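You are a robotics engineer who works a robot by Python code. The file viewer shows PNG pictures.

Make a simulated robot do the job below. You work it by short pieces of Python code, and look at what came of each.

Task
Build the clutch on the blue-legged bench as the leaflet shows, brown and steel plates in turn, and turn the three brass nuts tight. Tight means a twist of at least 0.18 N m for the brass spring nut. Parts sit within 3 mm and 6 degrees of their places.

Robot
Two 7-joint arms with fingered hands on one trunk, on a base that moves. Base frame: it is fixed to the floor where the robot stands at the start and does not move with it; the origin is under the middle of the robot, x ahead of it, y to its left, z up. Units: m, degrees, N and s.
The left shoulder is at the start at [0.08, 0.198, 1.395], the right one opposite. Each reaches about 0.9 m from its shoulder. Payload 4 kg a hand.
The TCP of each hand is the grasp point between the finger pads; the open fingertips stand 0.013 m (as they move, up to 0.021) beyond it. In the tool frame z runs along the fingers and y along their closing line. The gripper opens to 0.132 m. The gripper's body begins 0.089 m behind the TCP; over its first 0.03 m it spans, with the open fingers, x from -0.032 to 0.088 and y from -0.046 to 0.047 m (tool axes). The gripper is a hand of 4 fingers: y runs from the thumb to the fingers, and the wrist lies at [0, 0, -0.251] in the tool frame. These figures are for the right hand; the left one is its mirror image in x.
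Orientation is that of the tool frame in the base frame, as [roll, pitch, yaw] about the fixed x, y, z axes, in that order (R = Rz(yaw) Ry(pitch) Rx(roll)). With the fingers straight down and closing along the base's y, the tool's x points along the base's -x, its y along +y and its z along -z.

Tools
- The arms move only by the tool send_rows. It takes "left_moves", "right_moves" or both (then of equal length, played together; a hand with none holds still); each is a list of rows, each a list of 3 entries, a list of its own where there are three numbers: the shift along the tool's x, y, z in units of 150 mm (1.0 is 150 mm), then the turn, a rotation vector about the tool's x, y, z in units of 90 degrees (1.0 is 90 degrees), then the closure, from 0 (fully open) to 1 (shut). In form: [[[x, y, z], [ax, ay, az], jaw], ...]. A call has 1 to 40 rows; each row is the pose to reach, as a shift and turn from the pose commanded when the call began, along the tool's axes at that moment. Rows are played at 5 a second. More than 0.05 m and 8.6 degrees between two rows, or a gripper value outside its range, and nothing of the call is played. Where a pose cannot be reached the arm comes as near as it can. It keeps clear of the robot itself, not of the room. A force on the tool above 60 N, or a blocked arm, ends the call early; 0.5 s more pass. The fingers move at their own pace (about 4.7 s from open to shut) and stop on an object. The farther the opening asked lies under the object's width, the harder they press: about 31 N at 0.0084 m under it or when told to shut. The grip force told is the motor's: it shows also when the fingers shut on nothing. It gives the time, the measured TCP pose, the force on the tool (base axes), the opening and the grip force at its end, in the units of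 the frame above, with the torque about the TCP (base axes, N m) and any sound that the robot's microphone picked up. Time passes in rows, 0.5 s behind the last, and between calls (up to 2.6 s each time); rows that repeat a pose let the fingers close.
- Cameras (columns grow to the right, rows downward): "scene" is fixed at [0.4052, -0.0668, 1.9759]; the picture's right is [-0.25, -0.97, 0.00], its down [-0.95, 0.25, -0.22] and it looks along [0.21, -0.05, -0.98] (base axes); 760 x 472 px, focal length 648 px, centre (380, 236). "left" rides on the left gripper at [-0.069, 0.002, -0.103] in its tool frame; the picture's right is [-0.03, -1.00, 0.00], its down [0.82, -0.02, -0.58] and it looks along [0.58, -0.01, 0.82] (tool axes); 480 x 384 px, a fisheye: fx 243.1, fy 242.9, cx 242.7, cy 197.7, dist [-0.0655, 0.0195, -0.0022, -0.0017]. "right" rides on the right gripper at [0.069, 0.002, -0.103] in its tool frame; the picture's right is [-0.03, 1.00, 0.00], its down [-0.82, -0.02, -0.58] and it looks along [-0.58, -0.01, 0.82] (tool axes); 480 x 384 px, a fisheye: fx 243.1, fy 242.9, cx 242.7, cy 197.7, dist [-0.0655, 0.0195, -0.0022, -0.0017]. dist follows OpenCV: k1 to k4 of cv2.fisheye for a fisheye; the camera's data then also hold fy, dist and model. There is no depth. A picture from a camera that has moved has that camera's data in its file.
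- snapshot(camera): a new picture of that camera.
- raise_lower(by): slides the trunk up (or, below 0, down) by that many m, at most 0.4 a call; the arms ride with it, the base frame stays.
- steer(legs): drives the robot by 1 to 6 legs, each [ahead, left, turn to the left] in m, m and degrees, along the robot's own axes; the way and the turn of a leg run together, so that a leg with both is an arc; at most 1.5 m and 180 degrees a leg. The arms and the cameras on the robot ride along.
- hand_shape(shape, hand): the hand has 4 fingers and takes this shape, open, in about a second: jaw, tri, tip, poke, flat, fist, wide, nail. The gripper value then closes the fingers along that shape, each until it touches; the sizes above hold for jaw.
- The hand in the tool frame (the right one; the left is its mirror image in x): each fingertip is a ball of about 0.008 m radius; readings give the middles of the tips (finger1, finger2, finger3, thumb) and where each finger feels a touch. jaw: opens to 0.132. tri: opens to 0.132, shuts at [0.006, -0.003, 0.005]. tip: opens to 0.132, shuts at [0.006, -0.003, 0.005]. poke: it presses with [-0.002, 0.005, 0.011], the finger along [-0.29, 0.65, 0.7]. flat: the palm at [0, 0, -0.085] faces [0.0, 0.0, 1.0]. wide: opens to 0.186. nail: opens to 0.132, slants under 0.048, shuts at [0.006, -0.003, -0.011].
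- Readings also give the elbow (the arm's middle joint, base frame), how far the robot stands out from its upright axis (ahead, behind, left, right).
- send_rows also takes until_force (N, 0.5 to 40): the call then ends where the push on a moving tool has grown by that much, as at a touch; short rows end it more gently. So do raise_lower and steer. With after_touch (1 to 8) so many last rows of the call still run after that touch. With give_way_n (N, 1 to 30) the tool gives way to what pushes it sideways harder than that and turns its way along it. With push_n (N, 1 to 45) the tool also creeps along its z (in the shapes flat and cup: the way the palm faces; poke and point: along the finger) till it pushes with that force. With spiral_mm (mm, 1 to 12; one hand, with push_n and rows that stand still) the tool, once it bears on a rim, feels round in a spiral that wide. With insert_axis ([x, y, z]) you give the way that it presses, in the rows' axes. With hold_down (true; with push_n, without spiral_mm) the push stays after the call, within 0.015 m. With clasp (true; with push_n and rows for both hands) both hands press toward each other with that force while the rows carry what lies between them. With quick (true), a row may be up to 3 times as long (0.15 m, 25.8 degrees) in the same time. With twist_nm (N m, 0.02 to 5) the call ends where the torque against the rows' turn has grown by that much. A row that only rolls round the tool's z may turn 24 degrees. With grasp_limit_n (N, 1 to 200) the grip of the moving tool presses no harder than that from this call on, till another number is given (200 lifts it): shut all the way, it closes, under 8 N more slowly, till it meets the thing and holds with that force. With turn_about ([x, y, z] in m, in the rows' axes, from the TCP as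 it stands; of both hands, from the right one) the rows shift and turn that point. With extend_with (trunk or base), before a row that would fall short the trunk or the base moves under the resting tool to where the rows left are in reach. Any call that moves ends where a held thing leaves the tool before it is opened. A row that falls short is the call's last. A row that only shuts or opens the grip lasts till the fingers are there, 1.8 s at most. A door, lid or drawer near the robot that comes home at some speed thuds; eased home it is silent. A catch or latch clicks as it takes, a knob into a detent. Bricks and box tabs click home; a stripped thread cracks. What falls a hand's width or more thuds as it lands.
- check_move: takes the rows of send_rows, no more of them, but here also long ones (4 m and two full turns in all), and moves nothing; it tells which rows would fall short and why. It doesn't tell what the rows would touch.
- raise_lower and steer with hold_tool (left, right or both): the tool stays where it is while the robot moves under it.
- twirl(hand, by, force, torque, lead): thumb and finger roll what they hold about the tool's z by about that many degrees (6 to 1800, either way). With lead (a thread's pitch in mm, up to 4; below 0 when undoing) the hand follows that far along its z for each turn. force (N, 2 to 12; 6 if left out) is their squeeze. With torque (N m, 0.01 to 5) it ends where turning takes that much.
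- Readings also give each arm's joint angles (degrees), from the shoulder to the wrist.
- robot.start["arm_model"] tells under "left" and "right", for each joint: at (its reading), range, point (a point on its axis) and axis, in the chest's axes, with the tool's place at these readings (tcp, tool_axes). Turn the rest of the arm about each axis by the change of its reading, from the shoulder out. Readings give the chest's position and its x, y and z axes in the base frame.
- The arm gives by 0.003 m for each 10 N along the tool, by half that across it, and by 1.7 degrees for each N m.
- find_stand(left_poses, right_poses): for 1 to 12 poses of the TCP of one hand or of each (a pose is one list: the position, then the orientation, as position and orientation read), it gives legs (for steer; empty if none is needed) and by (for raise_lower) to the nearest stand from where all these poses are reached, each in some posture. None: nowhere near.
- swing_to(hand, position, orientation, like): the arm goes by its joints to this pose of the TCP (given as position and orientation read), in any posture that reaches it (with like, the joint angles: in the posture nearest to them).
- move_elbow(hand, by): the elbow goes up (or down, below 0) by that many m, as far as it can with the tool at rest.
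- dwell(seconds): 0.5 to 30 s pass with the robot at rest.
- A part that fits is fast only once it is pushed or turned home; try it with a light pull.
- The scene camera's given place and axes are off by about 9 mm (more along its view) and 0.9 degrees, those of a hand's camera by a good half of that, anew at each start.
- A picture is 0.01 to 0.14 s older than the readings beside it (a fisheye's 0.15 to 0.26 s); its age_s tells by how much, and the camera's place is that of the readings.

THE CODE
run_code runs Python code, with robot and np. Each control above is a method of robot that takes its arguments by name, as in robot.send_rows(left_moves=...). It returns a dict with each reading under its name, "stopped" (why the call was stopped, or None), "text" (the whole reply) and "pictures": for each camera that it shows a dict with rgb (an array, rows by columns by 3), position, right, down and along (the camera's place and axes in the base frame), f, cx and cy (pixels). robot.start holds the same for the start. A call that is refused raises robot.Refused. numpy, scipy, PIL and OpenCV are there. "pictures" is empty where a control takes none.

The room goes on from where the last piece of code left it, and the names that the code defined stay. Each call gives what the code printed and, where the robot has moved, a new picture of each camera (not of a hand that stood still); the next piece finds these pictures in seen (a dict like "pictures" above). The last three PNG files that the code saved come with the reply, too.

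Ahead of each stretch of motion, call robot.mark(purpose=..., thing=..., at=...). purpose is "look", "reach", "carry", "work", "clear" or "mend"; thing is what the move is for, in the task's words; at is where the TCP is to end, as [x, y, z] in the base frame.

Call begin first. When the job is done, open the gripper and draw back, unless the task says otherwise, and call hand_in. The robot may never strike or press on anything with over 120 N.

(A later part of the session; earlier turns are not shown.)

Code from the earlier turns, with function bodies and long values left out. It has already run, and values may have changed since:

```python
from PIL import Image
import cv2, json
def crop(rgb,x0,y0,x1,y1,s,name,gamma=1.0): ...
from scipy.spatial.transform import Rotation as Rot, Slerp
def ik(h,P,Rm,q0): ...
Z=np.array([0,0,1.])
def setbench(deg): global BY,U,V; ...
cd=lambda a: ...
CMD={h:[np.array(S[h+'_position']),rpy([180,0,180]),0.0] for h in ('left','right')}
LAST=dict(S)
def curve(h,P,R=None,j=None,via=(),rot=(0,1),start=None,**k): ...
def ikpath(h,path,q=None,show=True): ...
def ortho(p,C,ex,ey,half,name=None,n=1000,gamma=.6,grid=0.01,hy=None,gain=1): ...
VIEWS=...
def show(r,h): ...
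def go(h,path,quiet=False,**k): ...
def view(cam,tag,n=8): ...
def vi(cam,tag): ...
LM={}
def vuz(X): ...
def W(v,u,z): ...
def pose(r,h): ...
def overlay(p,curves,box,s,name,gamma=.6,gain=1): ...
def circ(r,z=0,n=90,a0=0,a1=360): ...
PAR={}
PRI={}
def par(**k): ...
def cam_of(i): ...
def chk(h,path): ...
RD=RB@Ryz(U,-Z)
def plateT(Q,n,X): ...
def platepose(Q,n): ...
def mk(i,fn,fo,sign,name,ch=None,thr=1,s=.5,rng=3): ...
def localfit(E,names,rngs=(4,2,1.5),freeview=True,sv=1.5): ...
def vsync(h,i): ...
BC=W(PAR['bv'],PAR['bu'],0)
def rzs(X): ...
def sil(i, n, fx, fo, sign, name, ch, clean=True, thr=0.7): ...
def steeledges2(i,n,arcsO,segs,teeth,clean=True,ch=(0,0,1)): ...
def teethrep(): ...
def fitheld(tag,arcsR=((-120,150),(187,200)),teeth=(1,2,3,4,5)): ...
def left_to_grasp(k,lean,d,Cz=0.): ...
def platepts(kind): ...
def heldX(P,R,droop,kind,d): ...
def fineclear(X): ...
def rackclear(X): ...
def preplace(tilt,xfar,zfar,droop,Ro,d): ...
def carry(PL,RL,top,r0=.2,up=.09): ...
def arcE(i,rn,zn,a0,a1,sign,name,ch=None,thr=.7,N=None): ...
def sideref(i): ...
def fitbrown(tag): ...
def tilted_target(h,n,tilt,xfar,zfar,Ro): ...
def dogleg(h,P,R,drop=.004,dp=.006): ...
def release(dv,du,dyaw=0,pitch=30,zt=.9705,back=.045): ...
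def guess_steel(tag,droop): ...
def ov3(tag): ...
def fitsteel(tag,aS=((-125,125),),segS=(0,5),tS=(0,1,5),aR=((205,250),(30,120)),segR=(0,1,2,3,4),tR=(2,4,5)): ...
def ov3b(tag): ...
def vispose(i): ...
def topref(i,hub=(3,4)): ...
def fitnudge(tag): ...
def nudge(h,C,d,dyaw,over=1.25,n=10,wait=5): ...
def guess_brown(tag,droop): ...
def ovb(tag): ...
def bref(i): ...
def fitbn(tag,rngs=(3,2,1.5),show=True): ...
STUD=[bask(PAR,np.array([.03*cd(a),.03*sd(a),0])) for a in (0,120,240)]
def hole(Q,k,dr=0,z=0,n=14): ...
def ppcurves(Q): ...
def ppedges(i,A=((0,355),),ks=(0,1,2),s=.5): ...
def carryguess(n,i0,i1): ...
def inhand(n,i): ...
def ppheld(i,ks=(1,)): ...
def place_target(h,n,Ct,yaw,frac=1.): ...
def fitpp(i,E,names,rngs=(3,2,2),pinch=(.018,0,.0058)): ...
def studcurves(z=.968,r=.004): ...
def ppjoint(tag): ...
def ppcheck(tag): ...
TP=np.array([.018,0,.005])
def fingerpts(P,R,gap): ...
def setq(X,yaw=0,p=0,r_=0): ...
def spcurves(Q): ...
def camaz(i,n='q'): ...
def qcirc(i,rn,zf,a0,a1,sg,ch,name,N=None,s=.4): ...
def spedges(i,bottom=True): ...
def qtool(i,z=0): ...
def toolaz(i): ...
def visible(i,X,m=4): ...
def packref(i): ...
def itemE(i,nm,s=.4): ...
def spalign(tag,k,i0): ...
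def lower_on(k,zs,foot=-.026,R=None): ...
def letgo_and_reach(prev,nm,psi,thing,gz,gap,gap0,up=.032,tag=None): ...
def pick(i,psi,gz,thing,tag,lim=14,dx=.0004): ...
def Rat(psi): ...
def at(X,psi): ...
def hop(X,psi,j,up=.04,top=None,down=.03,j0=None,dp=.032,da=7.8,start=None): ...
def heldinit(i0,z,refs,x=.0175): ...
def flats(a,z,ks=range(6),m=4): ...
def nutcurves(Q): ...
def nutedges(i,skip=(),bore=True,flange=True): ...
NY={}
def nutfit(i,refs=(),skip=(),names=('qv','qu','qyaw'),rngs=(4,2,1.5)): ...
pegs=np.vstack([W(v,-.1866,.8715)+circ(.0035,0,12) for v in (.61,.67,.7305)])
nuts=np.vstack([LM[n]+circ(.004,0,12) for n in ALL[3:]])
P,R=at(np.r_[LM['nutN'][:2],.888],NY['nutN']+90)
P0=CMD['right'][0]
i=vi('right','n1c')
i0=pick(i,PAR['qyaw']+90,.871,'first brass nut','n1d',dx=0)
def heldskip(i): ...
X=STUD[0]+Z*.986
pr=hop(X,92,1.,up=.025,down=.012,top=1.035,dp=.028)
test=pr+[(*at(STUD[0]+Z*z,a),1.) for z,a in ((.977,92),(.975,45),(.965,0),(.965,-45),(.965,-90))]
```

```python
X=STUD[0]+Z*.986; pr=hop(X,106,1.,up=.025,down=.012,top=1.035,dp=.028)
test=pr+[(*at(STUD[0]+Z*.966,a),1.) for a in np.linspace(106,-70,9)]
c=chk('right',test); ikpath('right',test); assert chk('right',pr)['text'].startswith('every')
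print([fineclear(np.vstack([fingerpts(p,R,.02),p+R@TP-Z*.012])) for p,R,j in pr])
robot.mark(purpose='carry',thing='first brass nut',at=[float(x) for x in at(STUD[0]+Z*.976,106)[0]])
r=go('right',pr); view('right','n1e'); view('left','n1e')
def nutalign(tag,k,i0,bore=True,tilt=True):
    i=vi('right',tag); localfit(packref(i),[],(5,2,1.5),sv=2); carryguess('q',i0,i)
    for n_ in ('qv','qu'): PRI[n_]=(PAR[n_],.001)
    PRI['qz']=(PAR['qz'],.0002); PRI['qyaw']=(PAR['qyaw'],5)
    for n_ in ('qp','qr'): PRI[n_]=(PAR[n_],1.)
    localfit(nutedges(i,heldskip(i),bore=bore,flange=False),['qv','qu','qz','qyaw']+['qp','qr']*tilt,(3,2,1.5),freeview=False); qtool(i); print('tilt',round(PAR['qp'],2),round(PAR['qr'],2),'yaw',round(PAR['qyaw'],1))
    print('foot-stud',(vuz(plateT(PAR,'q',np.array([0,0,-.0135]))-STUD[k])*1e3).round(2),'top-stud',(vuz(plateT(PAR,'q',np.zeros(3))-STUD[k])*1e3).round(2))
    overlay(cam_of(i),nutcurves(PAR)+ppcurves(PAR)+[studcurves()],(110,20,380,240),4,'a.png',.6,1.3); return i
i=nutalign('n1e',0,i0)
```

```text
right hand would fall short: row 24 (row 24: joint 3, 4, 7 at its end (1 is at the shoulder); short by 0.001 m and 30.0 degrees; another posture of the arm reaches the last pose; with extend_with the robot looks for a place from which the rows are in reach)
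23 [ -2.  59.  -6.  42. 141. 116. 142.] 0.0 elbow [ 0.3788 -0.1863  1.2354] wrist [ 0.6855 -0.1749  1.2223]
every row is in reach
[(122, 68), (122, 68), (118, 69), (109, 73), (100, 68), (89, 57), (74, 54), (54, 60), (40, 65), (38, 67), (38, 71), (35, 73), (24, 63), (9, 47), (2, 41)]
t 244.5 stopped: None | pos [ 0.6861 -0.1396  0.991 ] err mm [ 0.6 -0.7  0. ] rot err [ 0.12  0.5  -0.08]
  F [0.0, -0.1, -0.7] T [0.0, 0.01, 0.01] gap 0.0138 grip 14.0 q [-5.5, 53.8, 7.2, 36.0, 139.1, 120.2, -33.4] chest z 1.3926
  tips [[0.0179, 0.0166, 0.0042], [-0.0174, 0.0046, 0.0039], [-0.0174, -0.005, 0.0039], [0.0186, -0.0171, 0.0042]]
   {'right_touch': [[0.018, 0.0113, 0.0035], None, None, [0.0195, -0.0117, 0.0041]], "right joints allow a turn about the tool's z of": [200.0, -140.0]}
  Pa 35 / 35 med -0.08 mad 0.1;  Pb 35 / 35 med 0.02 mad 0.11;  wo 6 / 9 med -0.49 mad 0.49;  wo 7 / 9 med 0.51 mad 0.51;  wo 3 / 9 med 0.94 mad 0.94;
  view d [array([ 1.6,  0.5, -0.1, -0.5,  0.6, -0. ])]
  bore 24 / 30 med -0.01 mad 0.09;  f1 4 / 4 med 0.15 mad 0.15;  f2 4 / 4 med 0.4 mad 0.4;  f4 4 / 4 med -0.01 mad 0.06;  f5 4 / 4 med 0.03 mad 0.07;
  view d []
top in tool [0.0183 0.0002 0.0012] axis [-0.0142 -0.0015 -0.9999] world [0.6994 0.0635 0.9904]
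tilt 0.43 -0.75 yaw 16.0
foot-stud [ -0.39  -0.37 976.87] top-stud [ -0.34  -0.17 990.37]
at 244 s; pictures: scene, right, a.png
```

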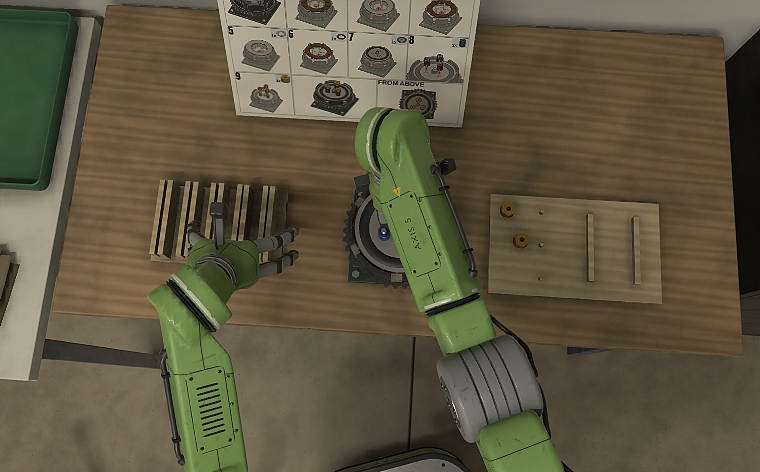

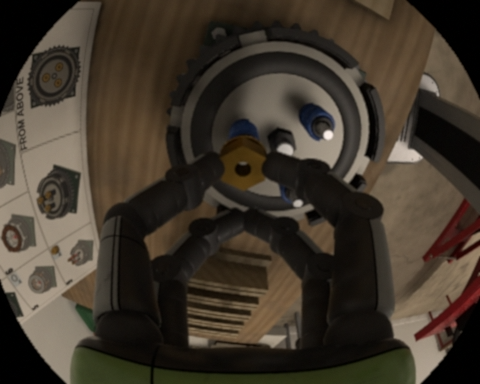

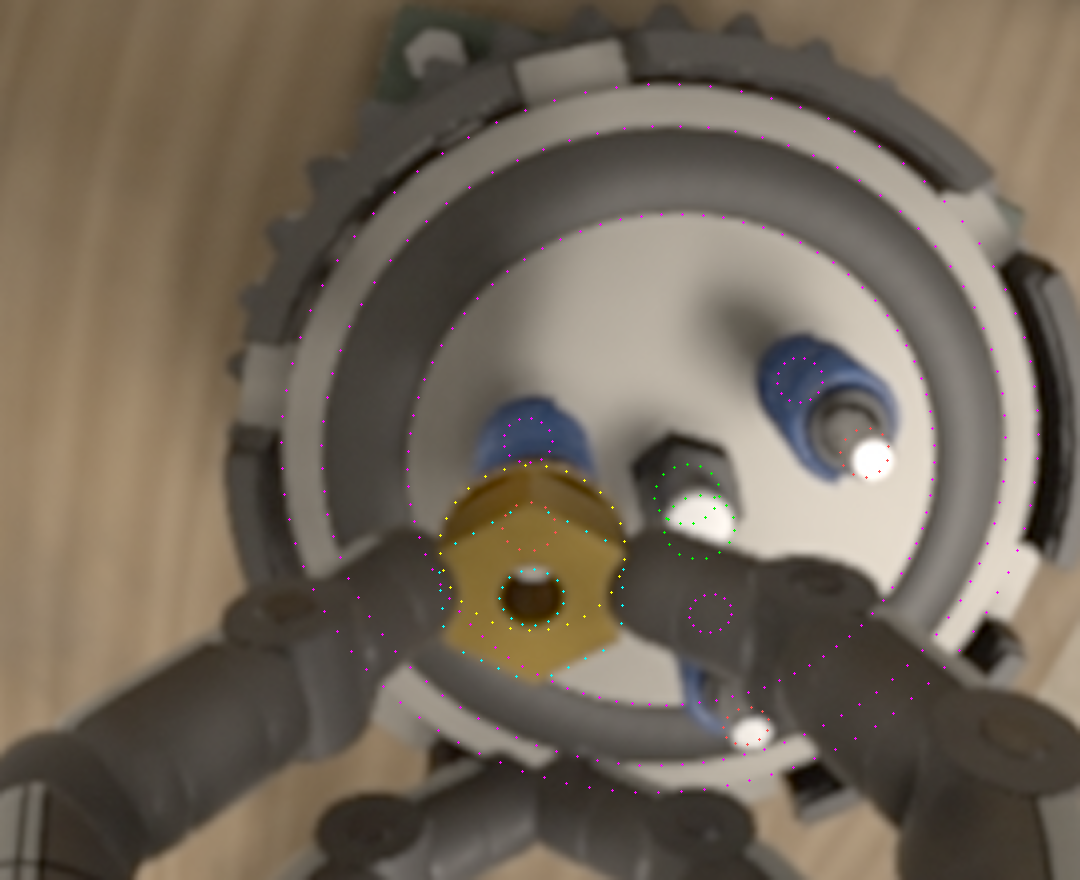

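```python
print([j['range'] for j in robot.start['arm_model']['right']['joints']] if 'joints' in robot.start['arm_model']['right'] else robot.start['arm_model']['right'])
for dz in (0,.06,.09):
    print('--',dz); q=LAST['right_joint angles']
    for X,a in [(STUD[0]+Z*.966,106),(STUD[0]+Z*.966,60),(STUD[0]+Z*.966,20),(STUD[0]+Z*.966,-30),(STUD[0]+Z*.966,-85),(STUD[0]+Z*1.01,0),(W(.7,-.05,1.01),60),(W(.73,-.127,.871),120),(W(.68,-.02,1.015),170),(STUD[1]+Z*1.0,210),(STUD[1]+Z*.966,210),(STUD[1]+Z*.966,120),(STUD[1]+Z*.966,30),(STUD[2]+Z*1.0,150),(STUD[2]+Z*1.0,235)]:
        P,R=at(X,a); q,e=ik('right',P+Z*dz,R,q); print(vuz(X).round(3),a,np.round(q),round(e,1))
```

```text
{'at': [22.35, -41.77, 67.5, 90.89, 110.87, 158.44, -1.49], 'range': [[-107.0, 107.0], [-66.0, 124.0], [-26.0, 95.0], [2.0, 147.0], [-164.0, 164.0], [-164.0, 164.0], [-172.0, 172.0]], 'point': [[0.0776, -0.1967, 0.1004], [0.0778, -0.1967, 0.0004], [-0.0255, -0.1543, -0.1251], [0.0722, -0.1944, -0.2605], [0.1678, -0.2337, -0.2488], [0.3392, -0.3042, -0.1556], [0.3394, -0.3043, -0.2256]], 'axis': [[0.0016, -0.0006, -1.0], [-0.3803, -0.9249, -0.0001], [-0.3803, -0.9249, -0.0001], [-0.3803, -0.9249, -0.0001], [0.8261, -0.3398, 0.4495], [0.8669, -0.023, -0.4979], [0.0026, -0.0006, -1.0]], 'slides': [False, False, False, False, False, False, False], 'tcp': [0.3399, -0.3044, -0.4069], 'tool_axes': [[-1.0, 0.0001, -0.0026], [0.0001, 1.0, -0.0006], [0.0026, -0.0006, -1.0]]}
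-- 0
[0.7   0.064 0.966] 106 [ -6.  56.   3.  33. 143. 113. -29.] 0.0
[0.7   0.064 0.966] 60 [ -5.  67.  -7.  26. 147. 104.  20.] 0.0
[0.7   0.064 0.966] 20 [ -4.  74. -12.  19. 150.  97.  62.] 0.7
[0.7   0.064 0.966] -30 [ -3.  66.  -9.  32. 146. 108. 106.] 0.0
[0.7   0.064 0.966] -85 [ -2.  57.  -6.  45. 140. 118. 155.] 0.0
[0.7   0.064 1.01 ] 0 [ -3.  64.  -3.  34. 141. 117.  72.] 0.0
[ 0.7  -0.05  1.01] 60 [  5.  42.  25.  36. 134. 128.  -3.] 0.0
[ 0.73  -0.127  0.871] 120 [ 13.  57.  -2.  21. 153.  91. -52.] 0.0
[ 0.68  -0.02   1.015] 170 [   3.   24.   61.   14.  138.  122. -107.] 0.0
[0.655 0.089 1.   ] 210 [  -8.   28.   56.   10.  141.  116. -133.] 0.0
[0.655 0.089 0.966] 210 [  -8.   29.   51.   11.  144.  111. -130.] 0.0
[0.655 0.089 0.966] 120 [-10.  35.  36.  22. 142. 115. -40.] 0.0
[0.655 0.089 0.966] 30 [ -8.  45.  20.  28. 142. 114.  48.] 0.0
[0.655 0.038 1.   ] 150 [ -5.  24.  63.   8. 141. 116. -76.] 0.0
[0.655 0.038 1.   ] 235 [  -2.   23.   67.    2.  143.  113. -162.] 0.0
-- 0.06
[0.7   0.064 0.966] 106 [ -6.  53.  12.  36. 135. 127. -37.] 0.0
[0.7   0.064 0.966] 60 [ -5.  61.   3.  35. 138. 122.  11.] 0.0
[0.7   0.064 0.966] 20 [ -4.  64.  -1.  35. 139. 121.  50.] 0.0
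[0.7   0.064 0.966] -30 [ -3.  62.  -2.  41. 136. 125.  96.] 0.0
[0.7   0.064 0.966] -85 [ -2.  56.  -1.  51. 131. 134. 146.] 0.0
[0.7   0.064 1.01 ] 0 [ -3.  63.   5.  36. 132. 131.  64.] 0.0
[ 0.7  -0.05  1.01] 60 [  5.  42.  37.  29. 129. 136.  -9.] 0.0
[ 0.73  -0.127  0.871] 120 [ 13.  43.  22.  23. 146. 107. -59.] 0.0
[ 0.68  -0.02   1.015] 170 [   3.   27.   70.    5.  134.  128. -110.] 0.0
[0.655 0.089 1.   ] 210 [  -8.   31.   65.    2.  138.  122. -136.] 0.0
[0.655 0.089 0.966] 210 [  -8.   30.   61.    4.  141.  117. -134.] 0.0
[0.655 0.089 0.966] 120 [-10.  35.  46.  19. 137. 124. -46.] 0.0
[0.655 0.089 0.966] 30 [ -8.  44.  28.  29. 135. 127.  41.] 0.0
[0.655 0.038 1.   ] 150 [ -5.  26.  70.   3. 137. 124. -81.] 0.0
[0.655 0.038 1.   ] 235 [  -2.   25.   72.    2.  137.  124. -168.] 0.0
-- 0.09
[0.7   0.064 0.966] 106 [ -6.  53.  17.  35. 132. 132. -41.] 0.0
[0.7   0.064 0.966] 60 [ -5.  60.   7.  35. 134. 129.   7.] 0.0
[0.7   0.064 0.966] 20 [ -4.  64.   2.  36. 135. 128.  46.] 0.0
[0.7   0.064 0.966] -30 [ -3.  62.   0.  43. 132. 132.  92.] 0.0
[0.7   0.064 0.966] -85 [ -2.  57.   0.  52. 125. 141. 140.] 0.0
[0.7   0.064 1.01 ] 0 [ -3.  63.   8.  36. 128. 137.  60.] 0.0
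[ 0.7  -0.05  1.01] 60 [  5.  43.  42.  24. 126. 139. -11.] 0.0
[ 0.73  -0.127  0.871] 120 [ 13.  41.  29.  21. 144. 112. -61.] 0.0
[ 0.68  -0.02   1.015] 170 [   3.   30.   72.    2.  132.  131. -113.] 0.0
[0.655 0.089 1.   ] 210 [  -8.   33.   66.    2.  135.  127. -140.] 0.0
[0.655 0.089 0.966] 210 [  -8.   31.   64.    5.  137.  123. -137.] 0.0
[0.655 0.089 0.966] 120 [-10.  36.  47.  21. 132. 131. -50.] 0.0
[0.655 0.089 0.966] 30 [ -8.  45.  28.  33. 130. 134.  36.] 0.0
[0.655 0.038 1.   ] 150 [ -5.  28.  72.   4. 133. 130. -84.] 0.0
[0.655 0.038 1.   ] 235 [  -2.   27.   74.    2.  134.  129. -172.] 0.0
at 244 s; pictures: none, as the robot has not moved
```

```python
robot.mark(purpose='carry',thing='first brass nut',at=[float(x) for x in at(STUD[0]+Z*.976,106)[0]])
r=robot.raise_lower(by=-.07,hold_tool='both'); LAST.update({k:v for k,v in r.items() if k!='pictures'}); show(r,'right'); show(r,'left')
view('right','n1f'); view('left','n1f'); i=nutalign('n1f',0,i); vsync('right',i)
test=[(*at(STUD[0]+Z*.966,a),1.) for a in np.linspace(106,-80,10)]; c=chk('right',test)
```

```text
t 246.3 stopped: None | pos [ 0.686  -0.1396  0.991 ] err mm [ 0.5 -0.7  0. ] rot err [ 0.12  0.5  -0.08]
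  F [0.1, 0.9, -0.5] T [0.0, 0.0, 0.04] gap 0.0138 grip 13.6 q [-5.4, 54.5, 10.5, 41.5, 129.1, 135.8, -43.3] chest z 1.3302
  tips [[0.0179, 0.0166, 0.0042], [-0.0174, 0.0046, 0.0039], [-0.0174, -0.005, 0.0039], [0.0186, -0.0171, 0.0042]]
   {'right_touch': [[0.0181, 0.0114, 0.004], None, None, [0.0191, -0.0118, 0.0041]]}
t 246.3 stopped: None | pos [0.6717 0.0939 1.0302] err mm [-1.3 -1.7  0.2] rot err [ 0.18  0.26 -0.05]
  F [-0.4, -0.2, -0.1] T [-0.03, -0.01, 0.01] gap 0.1301 grip 0.1 q [-7.8, 8.4, 57.0, 55.3, 149.0, 111.0, -135.0] chest z 1.3302
  tips [[-0.0178, 0.0737, 0.0052], [0.0183, 0.0738, 0.0042], [0.0178, -0.0739, 0.0051], [-0.0188, -0.0739, 0.0048]]
   {'right_touch': [[0.0181, 0.0114, 0.004], None, None, [0.0191, -0.0118, 0.0041]]}
  Pa 35 / 35 med 0.0 mad 0.1;  Pb 35 / 35 med 0.01 mad 0.1;  wo 6 / 9 med -0.54 mad 0.54;  wo 7 / 9 med 0.51 mad 0.51;  wo 5 / 9 med 0.82 mad 0.92;
  view d [array([ 1.3,  0.6, -0.2, -0.6,  0.7,  0.1])]
  bore 24 / 30 med -0.01 mad 0.1;  f1 4 / 4 med 0.14 mad 0.14;  f2 4 / 4 med 0.3 mad 0.3;  f4 4 / 4 med -0.09 mad 0.1;  f5 4 / 4 med 0.01 mad 0.01;
  view d []
top in tool [0.0183 0.0001 0.0012] axis [-0.0205  0.0008 -0.9998] world [0.6995 0.0636 0.9904]
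tilt 0.3 -1.1 yaw 15.8
foot-stud [ -0.29  -0.33 976.95] top-stud [ -0.3   -0.06 990.44]
right hand would fall short: row 10 (row 10: joint 4, 7 at its end (1 is at the shoulder); short by 0.001 m and 33.0 degrees; another posture of the arm reaches the last pose; with extend_with the robot looks for a place from which the rows are in reach)
at 246 s; pictures: scene, a.png
```

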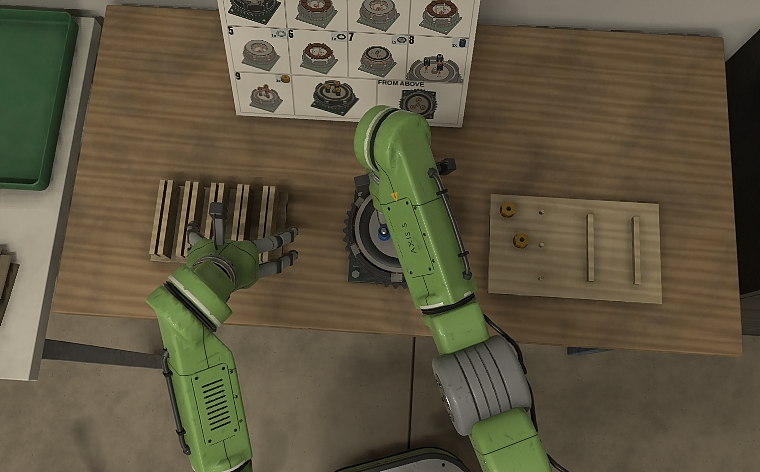

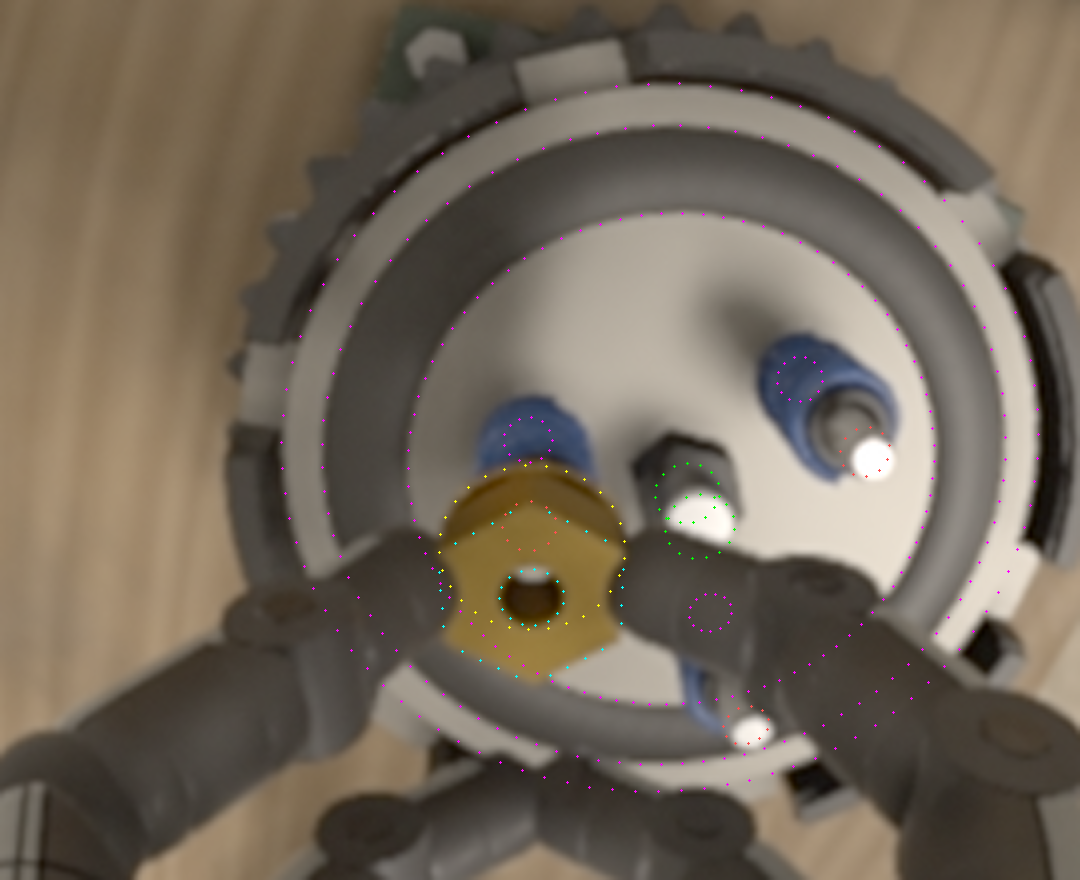

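```python
def nut_down(k,i,psi,thing,zs=(.974,.9715,.9695,.968,.9665,.965,.9635,.962,.9605,.959,.9575,.956)):
    vsync('right',i); P,R=vispose(i); A=R.T@(plateT(PAR,'q',np.array([0,0,-.004]))-P); R1=Rat(psi)
    pr=[(STUD[k]+Z*(z+.0095)-R1@A,R1,1.) for z in zs]
    robot.mark(purpose='carry',thing=thing,at=[float(x) for x in pr[4][0]])
    return go('right',pr,until_force=3)
r=nut_down(0,i,106,'first brass nut'); view('right','n1g'); view('left','n1g'); i=nutalign('n1g',0,i,bore=False,tilt=False)
overlay(cam_of(vi('left','n1g')),nutcurves(PAR),(400,90,480,200),9,'c.png',.6,1.5)
```

```text
t 247.9 stopped: stopped in row 6 (right hand): the force on the tool changed by as much as was asked; the commanded pose now lies on the row's line, as far along as the tool got | pos [ 0.6878 -0.1399  0.9829] err mm [ 2.1 -1.3 12.2] rot err [-0.1   0.    0.22]
  F [0.0, 1.2, -0.3] T [-0.04, 0.03, -0.01] gap 0.0137 grip 14.0 q [-5.5, 53.9, 9.7, 42.1, 130.3, 134.0, -42.5] chest z 1.3301
  tips [[0.0179, 0.0166, 0.0042], [-0.0174, 0.0046, 0.0039], [-0.0174, -0.005, 0.0039], [0.0186, -0.0171, 0.0042]]
   {'right_touch': [[0.0182, 0.0117, 0.0045], None, None, [0.0198, -0.0109, 0.0036]], "right joints allow a turn about the tool's z of": [210.0, -140.0], 'stopped in row 6 (right hand)': "the force on the tool changed by as much as was asked; the commanded pose now lies on the row's line, as far along as the tool got"}
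  Pa 33 / 33 med -0.02 mad 0.11;  Pb 34 / 34 med -0.01 mad 0.1;  wo 8 / 9 med -0.5 mad 0.5;  wo 7 / 9 med 0.58 mad 0.58;  wo 4 / 9 med 0.94 mad 0.94;
  view d [array([ 0.8,  0.6, -0.2, -0.5, -0.3, -0.4])]
  f1 4 / 4 med -0.29 mad 0.29;  f2 4 / 4 med -0.05 mad 0.1;  f4 4 / 4 med -0.26 mad 0.26;  f5 4 / 4 med -0.0 mad 0.01;
  view d []
top in tool [0.0184 0.0002 0.0012] axis [-0.0205  0.0008 -0.9998] world [0.6998 0.0636 0.9815]
tilt -0.07 -1.3 yaw 16.4
foot-stud [  0.17  -0.36 968.02] top-stud [  0.07  -0.07 981.52]
at 248 s; pictures: scene, right, a.png, c.png
```

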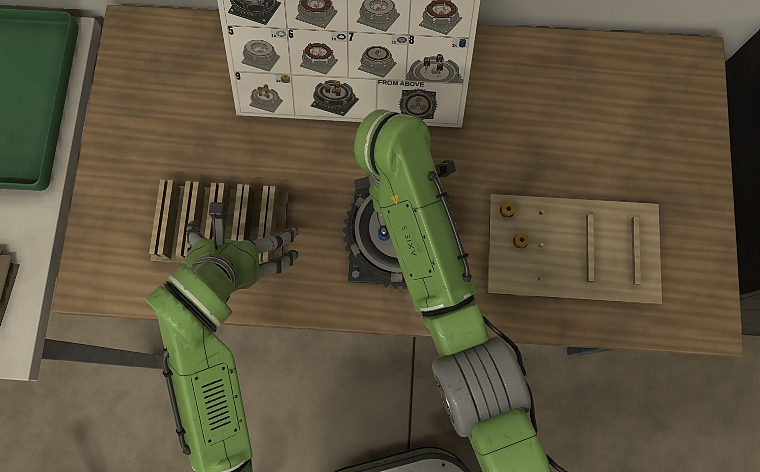

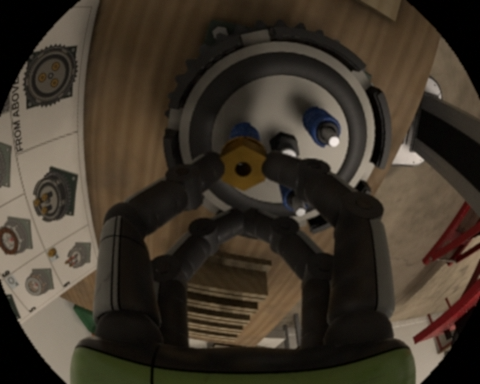

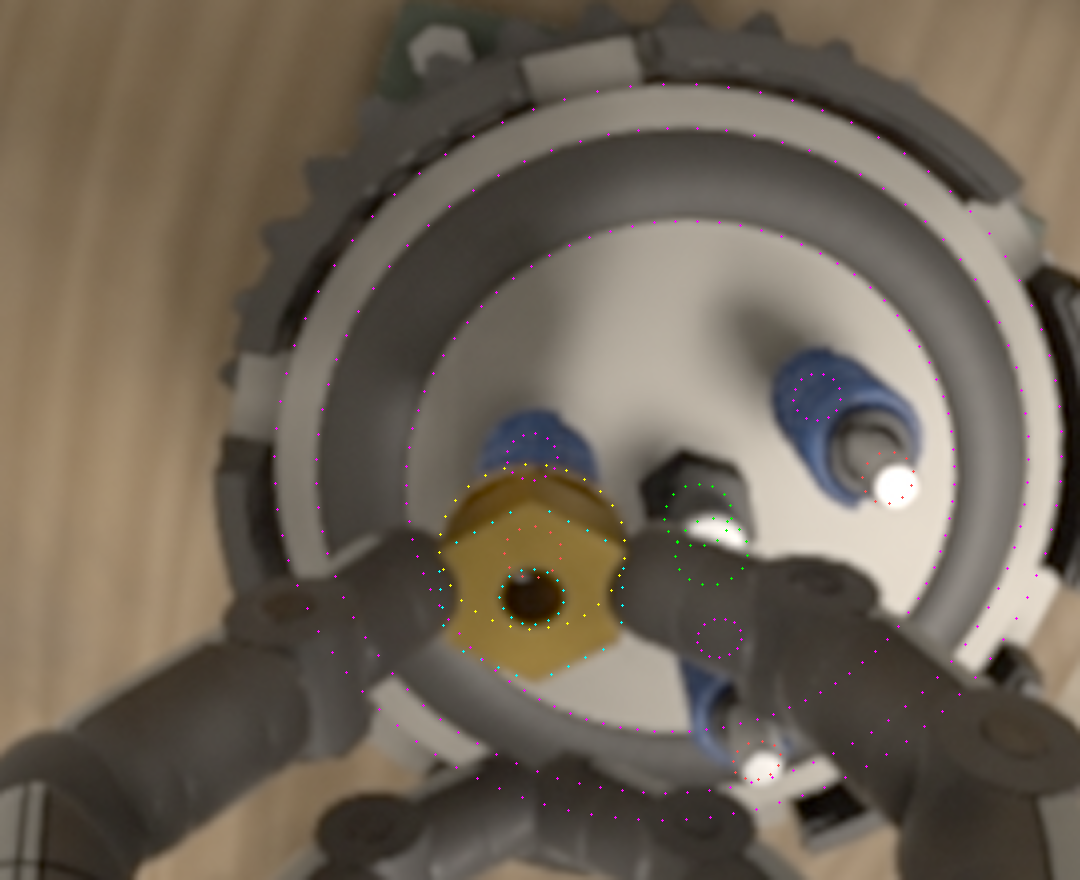

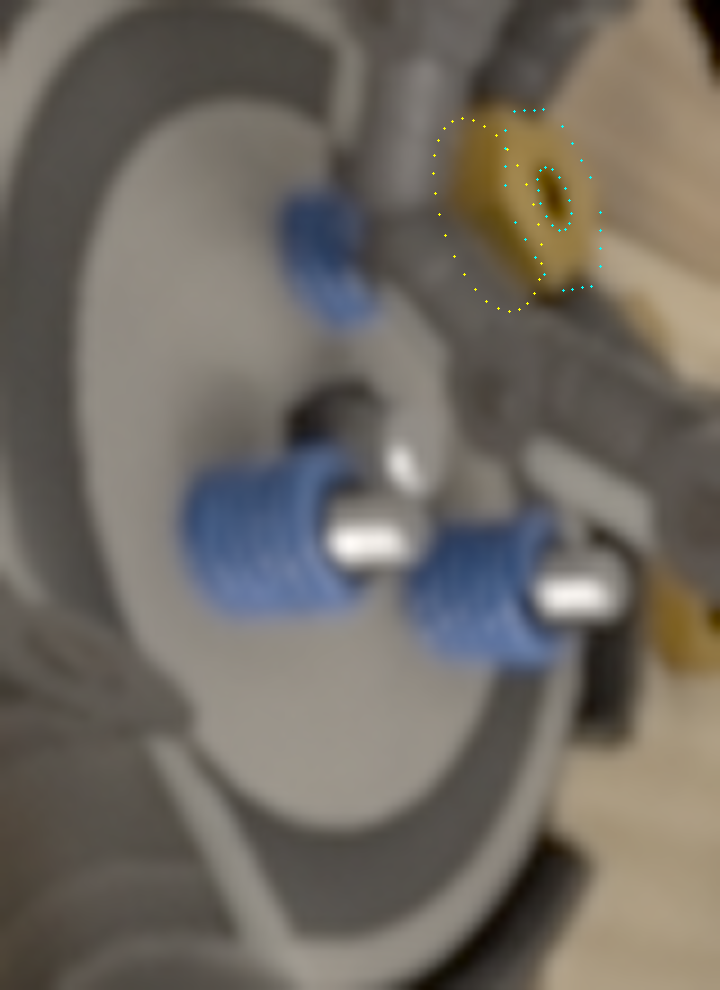

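```python
def cmp(tags,box=(205,125,280,205),s=6,gamma=.55):
    ims=[]
    for t in tags: crop(cam_of(vi('right',t))['rgb'],*box,s,'a.png',gamma); im=np.array(Image.open('a.png')); im[::60,::60]=(0,255,255); im[1::60,::60]=(0,255,255); im[::60,1::60]=(0,255,255); ims.append(im)
    Image.fromarray(np.hstack(ims)).save('a.png')
cmp(('n1d','n1f','n1g')); print(r['text'])
```

```text
time_s: 247.9
left_position: [0.6722, 0.0945, 1.0312]
left_orientation: [179.9, 29.7, 161.8]
left_ft_force: [1.1, 0.0, 0.2]
left_ft_torque: [-0.01, 0.06, 0.05]
left_finger_gap: 0.1301
left_gripper_force: 0.1
left_shape: jaw
left_fingertips: [[-0.0178, 0.0737, 0.0052], [0.0183, 0.0738, 0.0042], [0.0178, -0.0739, 0.0051], [-0.0188, -0.0739, 0.0048]]
left_joint angles: [-7.8, 8.4, 56.9, 55.3, 148.9, 111.0, -135.0]
left_elbow: [0.2688, 0.1697, 1.1245]
right_position: [0.6878, -0.1399, 0.9829]
right_orientation: [-180.0, -0.1, -91.7]
right_ft_force: [0.0, 1.2, -0.3]
right_ft_torque: [-0.04, 0.03, -0.01]
right_finger_gap: 0.0137
right_gripper_force: 14.0
right_shape: tip
right_fingertips: [[0.0179, 0.0166, 0.0042], [-0.0174, 0.0046, 0.0039], [-0.0174, -0.005, 0.0039], [0.0186, -0.0171, 0.0042]]
right_touch: [[0.0182, 0.0117, 0.0045], -, -, [0.0198, -0.0109, 0.0036]]
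right_joint angles: [-5.5, 53.9, 9.7, 42.1, 130.3, 134.0, -42.5]
right_elbow: [0.3831, -0.1676, 1.188]
right joints allow a turn about the tool's z of: [210.0, -140.0]
trunk travel left (down, up): [-0.739, 0.101]
robot x, y, heading: [0.0002, 0.0029, -0.1]
stands out: [0.748, 0.275, 0.275, 0.275]
chest position: [0.0056, -0.001, 1.3301]
chest axes: [[1.0, 0.0001, -0.0034], [-0.0001, 1.0, -0.0001], [0.0034, 0.0001, 1.0]]
stopped in row 6 (right hand): the force on the tool changed by as much as was asked; the commanded pose now lies on the row's line, as far along as the tool got
at 248 s; pictures: a.png
```

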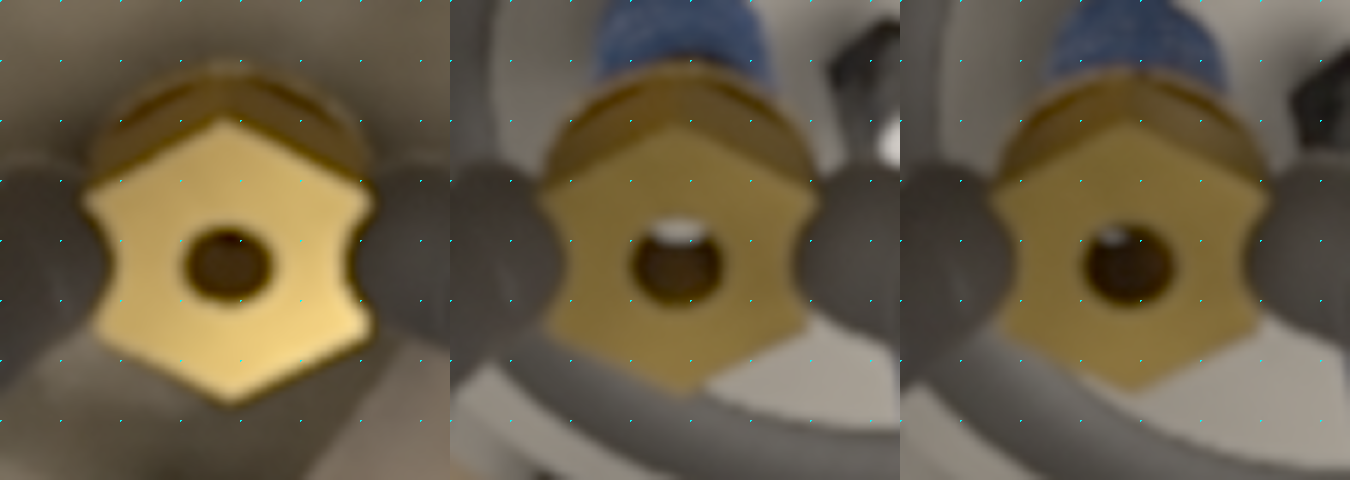

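```python
par(zt=(.968,.002),rt=(.0033,.001),pv=(PAR['bv'],.0005),pu=(PAR['bu'],.0005),pz=(.9294,.001),Pa=(PAR['Pa'],.001),Pb=(PAR['Pb'],.001))
def studE(i,k,sg=-1,s=.3): return mk(i,lambda Q:STUD[k]+circ(Q['rt'],Q['zt'],16),lambda Q:STUD[k]+circ(Q['rt']+.001,Q['zt'],16),sg,'stud%d'%k,None,.8,s)
SV=[('sp1c',(1,)),('sp1d',(0,1)),('sp2c',(1,2)),('sp2d',(1,2)),('sp3c',(0,2)),('sp3d',(0,1,2)),('n1f',(1,2)),('n1g',(1,2))]
def studsheet(SV):
    ims=[]
    for t,ks in SV:
        for k in ks:
            im=ortho(cam_of(vi('right',t)),STUD[k]+Z*PAR['zt'],-U,V,.007,None,n=224,gain=1.3,gamma=.8); cv2.circle(im,(112,112),int(PAR['rt']*16000),(0,255,255),1); cv2.putText(im,'%s %d'%(t,k),(4,16),0,.5,(255,255,0)); ims.append(im)
    while len(ims)%6: ims.append(ims[0]*0)
    Image.fromarray(np.vstack([np.hstack(ims[k:k+6]) for k in range(0,len(ims),6)])).save('b.png')
studsheet(SV+[('bn4',(0,1,2)),('nudge0',(0,2)),('pin6',(0,1,2))])
```

```text
at 248 s; pictures: b.png
```

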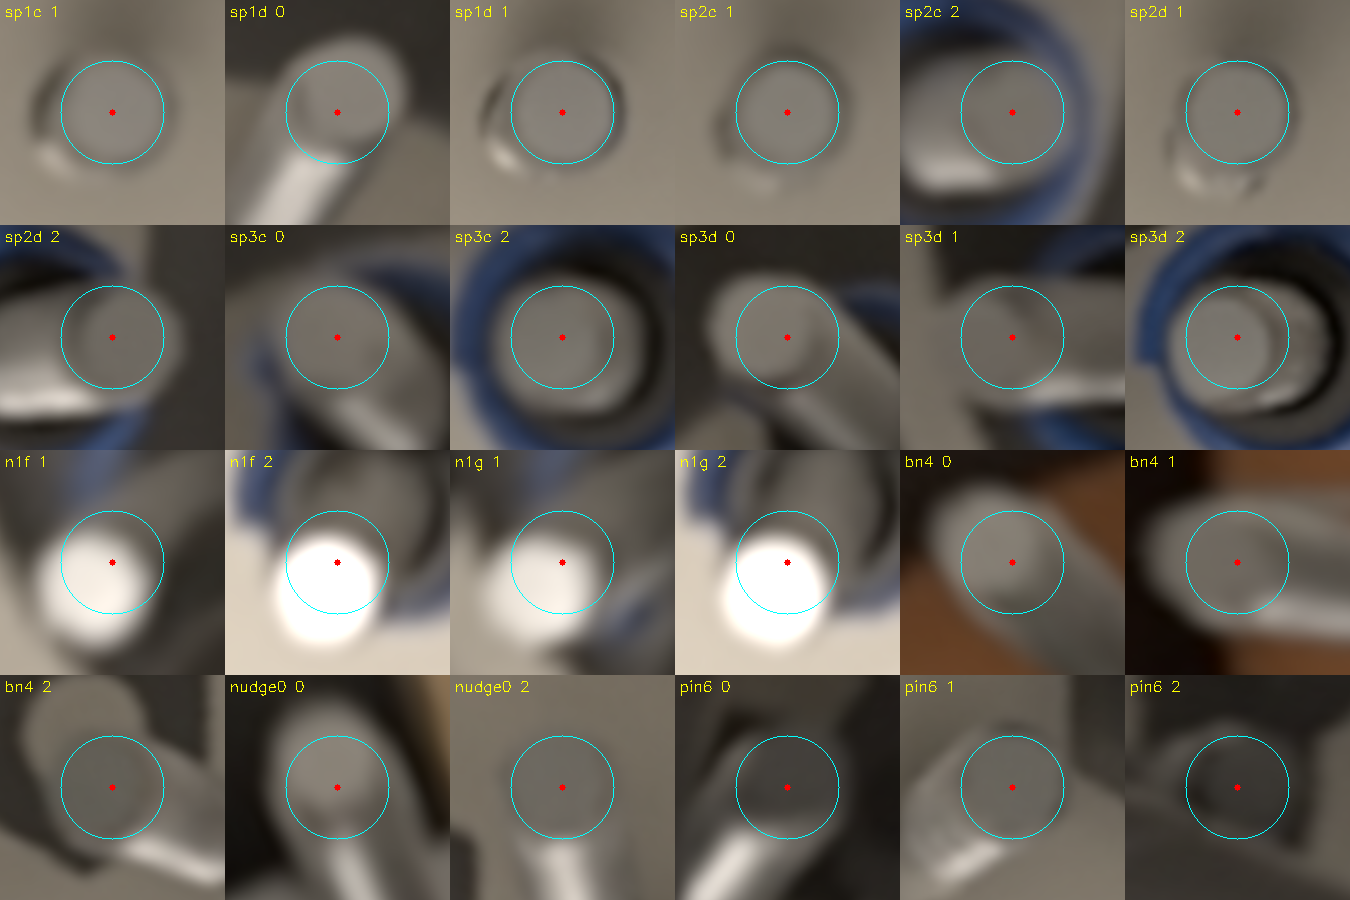

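```python
i=vi('right','n1g'); crop(VIEWS[i]['p']['rgb'],110,20,380,240,4,'a.png',.7)
crop(VIEWS[i]['p']['rgb'],0,0,480,384,2,'b.png',.7)
print({k:round(v,4) for k,v in PAR.items() if k[0]=='q' or k in('zt','rt','znut')})
```

```text
{'qv': np.float64(0.6998), 'qu': np.float64(0.0636), 'qz': np.float64(0.9815), 'qyaw': np.float64(16.4494), 'qp': np.float64(-0.07), 'qr': np.float64(-1.2954), 'znut': np.float64(0.8741), 'zt': 0.968, 'rt': 0.0033}
at 248 s; pictures: a.png, b.png
```

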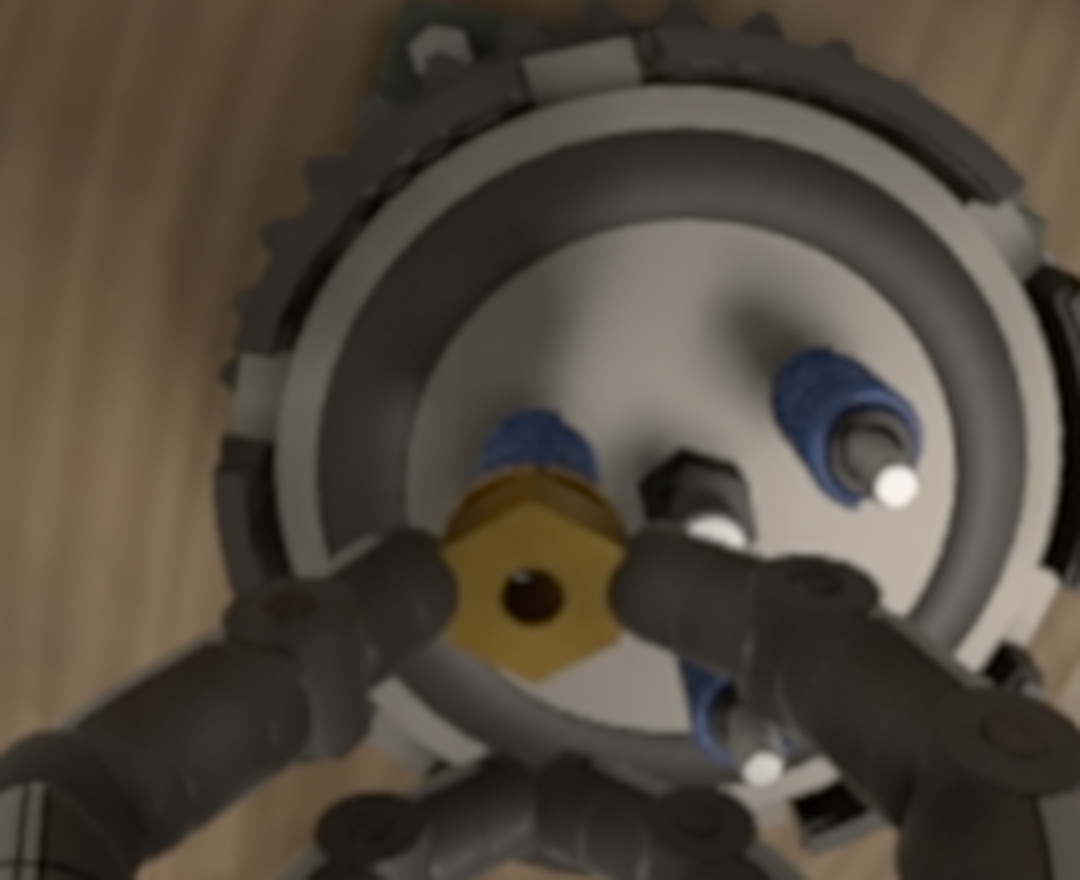

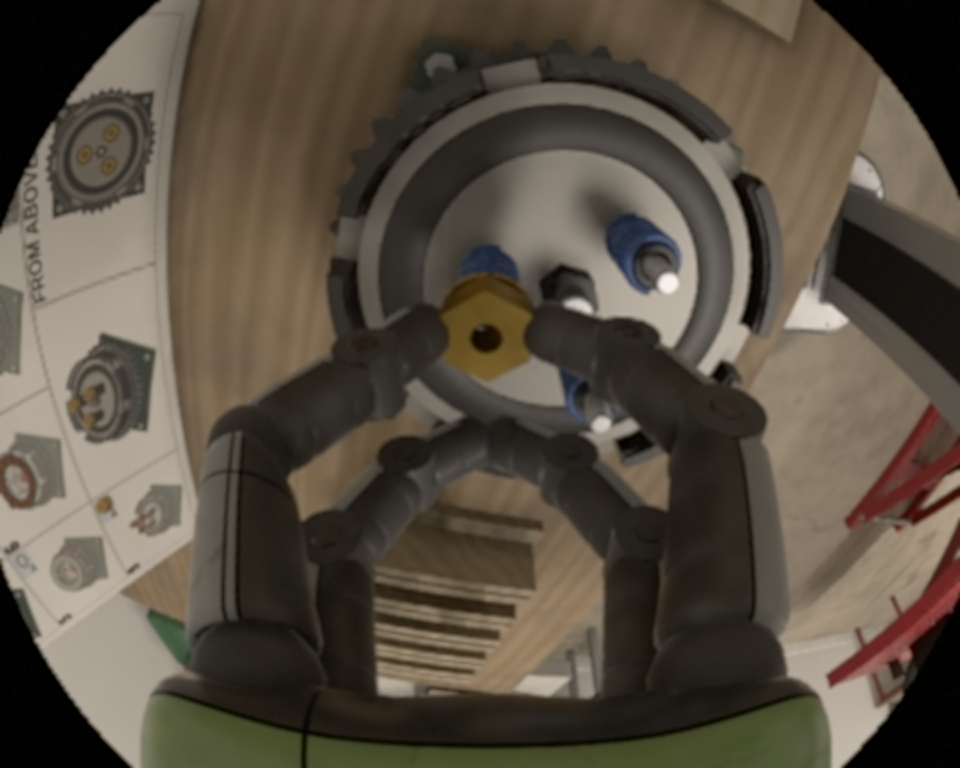

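```python
PAR['zt']=.970
AX=np.array([.0181,.0001,.005])
def getpsi(r):
    P,R=pose(r,'right'); M=R@RD.T; return np.degrees(np.arctan2(M[1,0],M[0,0]))
def axinfo(r):
    P,R=pose(r,'right'); X=P+R@AX; F=np.array(r['right_ft_force']); T=np.array(r['right_ft_torque'])
    print('t',r['time_s'],'stop:',r['stopped'],'| axis',(vuz(X-BC*[1,1,0])*1e3).round(1),'psi',round(getpsi(r),1),'F',F,'T',T,'Tax',(T+np.cross(P-X,F)).round(3),'gap',r['right_finger_gap'],'grip',r['right_gripper_force'],'touch',r.get('right_touch'),'q7',r['right_joint angles'][6])
    for l in r['text'].split('\n'):
        if not l.startswith(('left','right_','chest','trunk','robot x','stands','time_s')): print('   >',l)
def raw(rows,**kw):
    r=robot.send_rows(right_moves=rows,turn_about=[float(x) for x in AX],**kw)
    P0,R0,_=CMD['right']; s,a,j=rows[-1]; R1=R0@Rot.from_rotvec(np.array(a)*np.pi/2).as_matrix()
    CMD['right']=[P0+R0@(AX+np.array(s)*.15)-R1@AX,R1,j]
    LAST.update({k:v for k,v in r.items() if k!='pictures'}); axinfo(r); return r
def row(th,dz=0,j=1.,sh=(0,0)): return [[float(sh[0]/.15),float(sh[1]/.15),float(dz/.15)],[0.,0.,float(th/90)],float(j)]
print(BC,STUD)
vsync('right',vi('right','n1g')); axinfo(LAST)
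robot.mark(purpose='work',thing='first brass nut',at=[float(x) for x in at(STUD[0]+Z*.976,-74)[0]])
rows=[row(0,0,1.,(-.0005,0))]+[row(t,0,1.,(-.0005,0)) for t in (6,16,30,45,60,75,90,105,120,135,150,165,175,180)]
r=raw(rows,push_n=3,twist_nm=.2)
view('right','n1h'); view('left','n1h')
i=vi('right','n1h'); crop(VIEWS[i]['p']['rgb'],110,20,380,240,4,'a.png',.7)
```

```text
[ 0.6564 -0.1477  0.    ] [array([ 0.6849, -0.1569,  0.    ]), array([ 0.6501, -0.1183,  0.    ]), array([ 0.6341, -0.1678,  0.    ])]
t 247.9 stop: stopped in row 6 (right hand): the force on the tool changed by as much as was asked; the commanded pose now lies on the row's line, as far along as the tool got | axis [ 32.5  -0.2 977.9] psi 106.2 F [ 0.   1.2 -0.3] T [-0.04  0.03 -0.01] Tax [-0.051  0.03  -0.009] gap 0.0137 grip 14.0 touch [[0.0182, 0.0117, 0.0045], None, None, [0.0198, -0.0109, 0.0036]] q7 -42.5
   > right joints allow a turn about the tool's z of: [210.0, -140.0]
   > stopped in row 6 (right hand): the force on the tool changed by as much as was asked; the commanded pose now lies on the row's line, as far along as the tool got
Traceback (most recent call last):
  File "code152", line 20, in <module>
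    r=raw(rows,push_n=3,twist_nm=.2)
  File "code152", line 11, in raw
    r=robot.send_rows(right_moves=rows,turn_about=[float(x) for x in AX],**kw)
Refused: row 3 steps farther than a row can; nothing moved
at 248 s; pictures: scene
```

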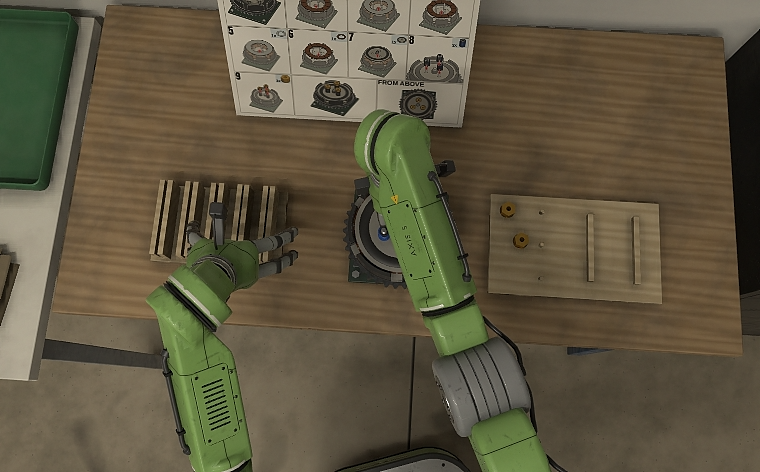

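```python
def angs(th,step=8.45):
    n=int(np.ceil(abs(th)/step)); return [th*k/n for k in range(1,n+1)]
rows=[row(0,0,1.,(-.0005,0))]+[row(t,0,1.,(-.0005,0)) for t in angs(180)]
r=raw(rows,push_n=3,twist_nm=.2)
view('right','n1h'); view('left','n1h')
i=vi('right','n1h'); crop(VIEWS[i]['p']['rgb'],110,20,380,240,4,'a.png',.7)
```

```text
t 253.0 stop: None | axis [ 32.5   0.9 972.2] psi -73.6 F [-4.3  0.4  1.7] T [0.04 0.02 0.1 ] Tax [ 0.007 -0.     0.022] gap 0.0138 grip 13.9 touch [[0.0176, 0.01, 0.0053], None, None, [0.0202, -0.0128, 0.005]] q7 132.4
   > right joints allow a turn about the tool's z of: [40.0, -320.0]
at 253 s; pictures: scene, right, a.png
```

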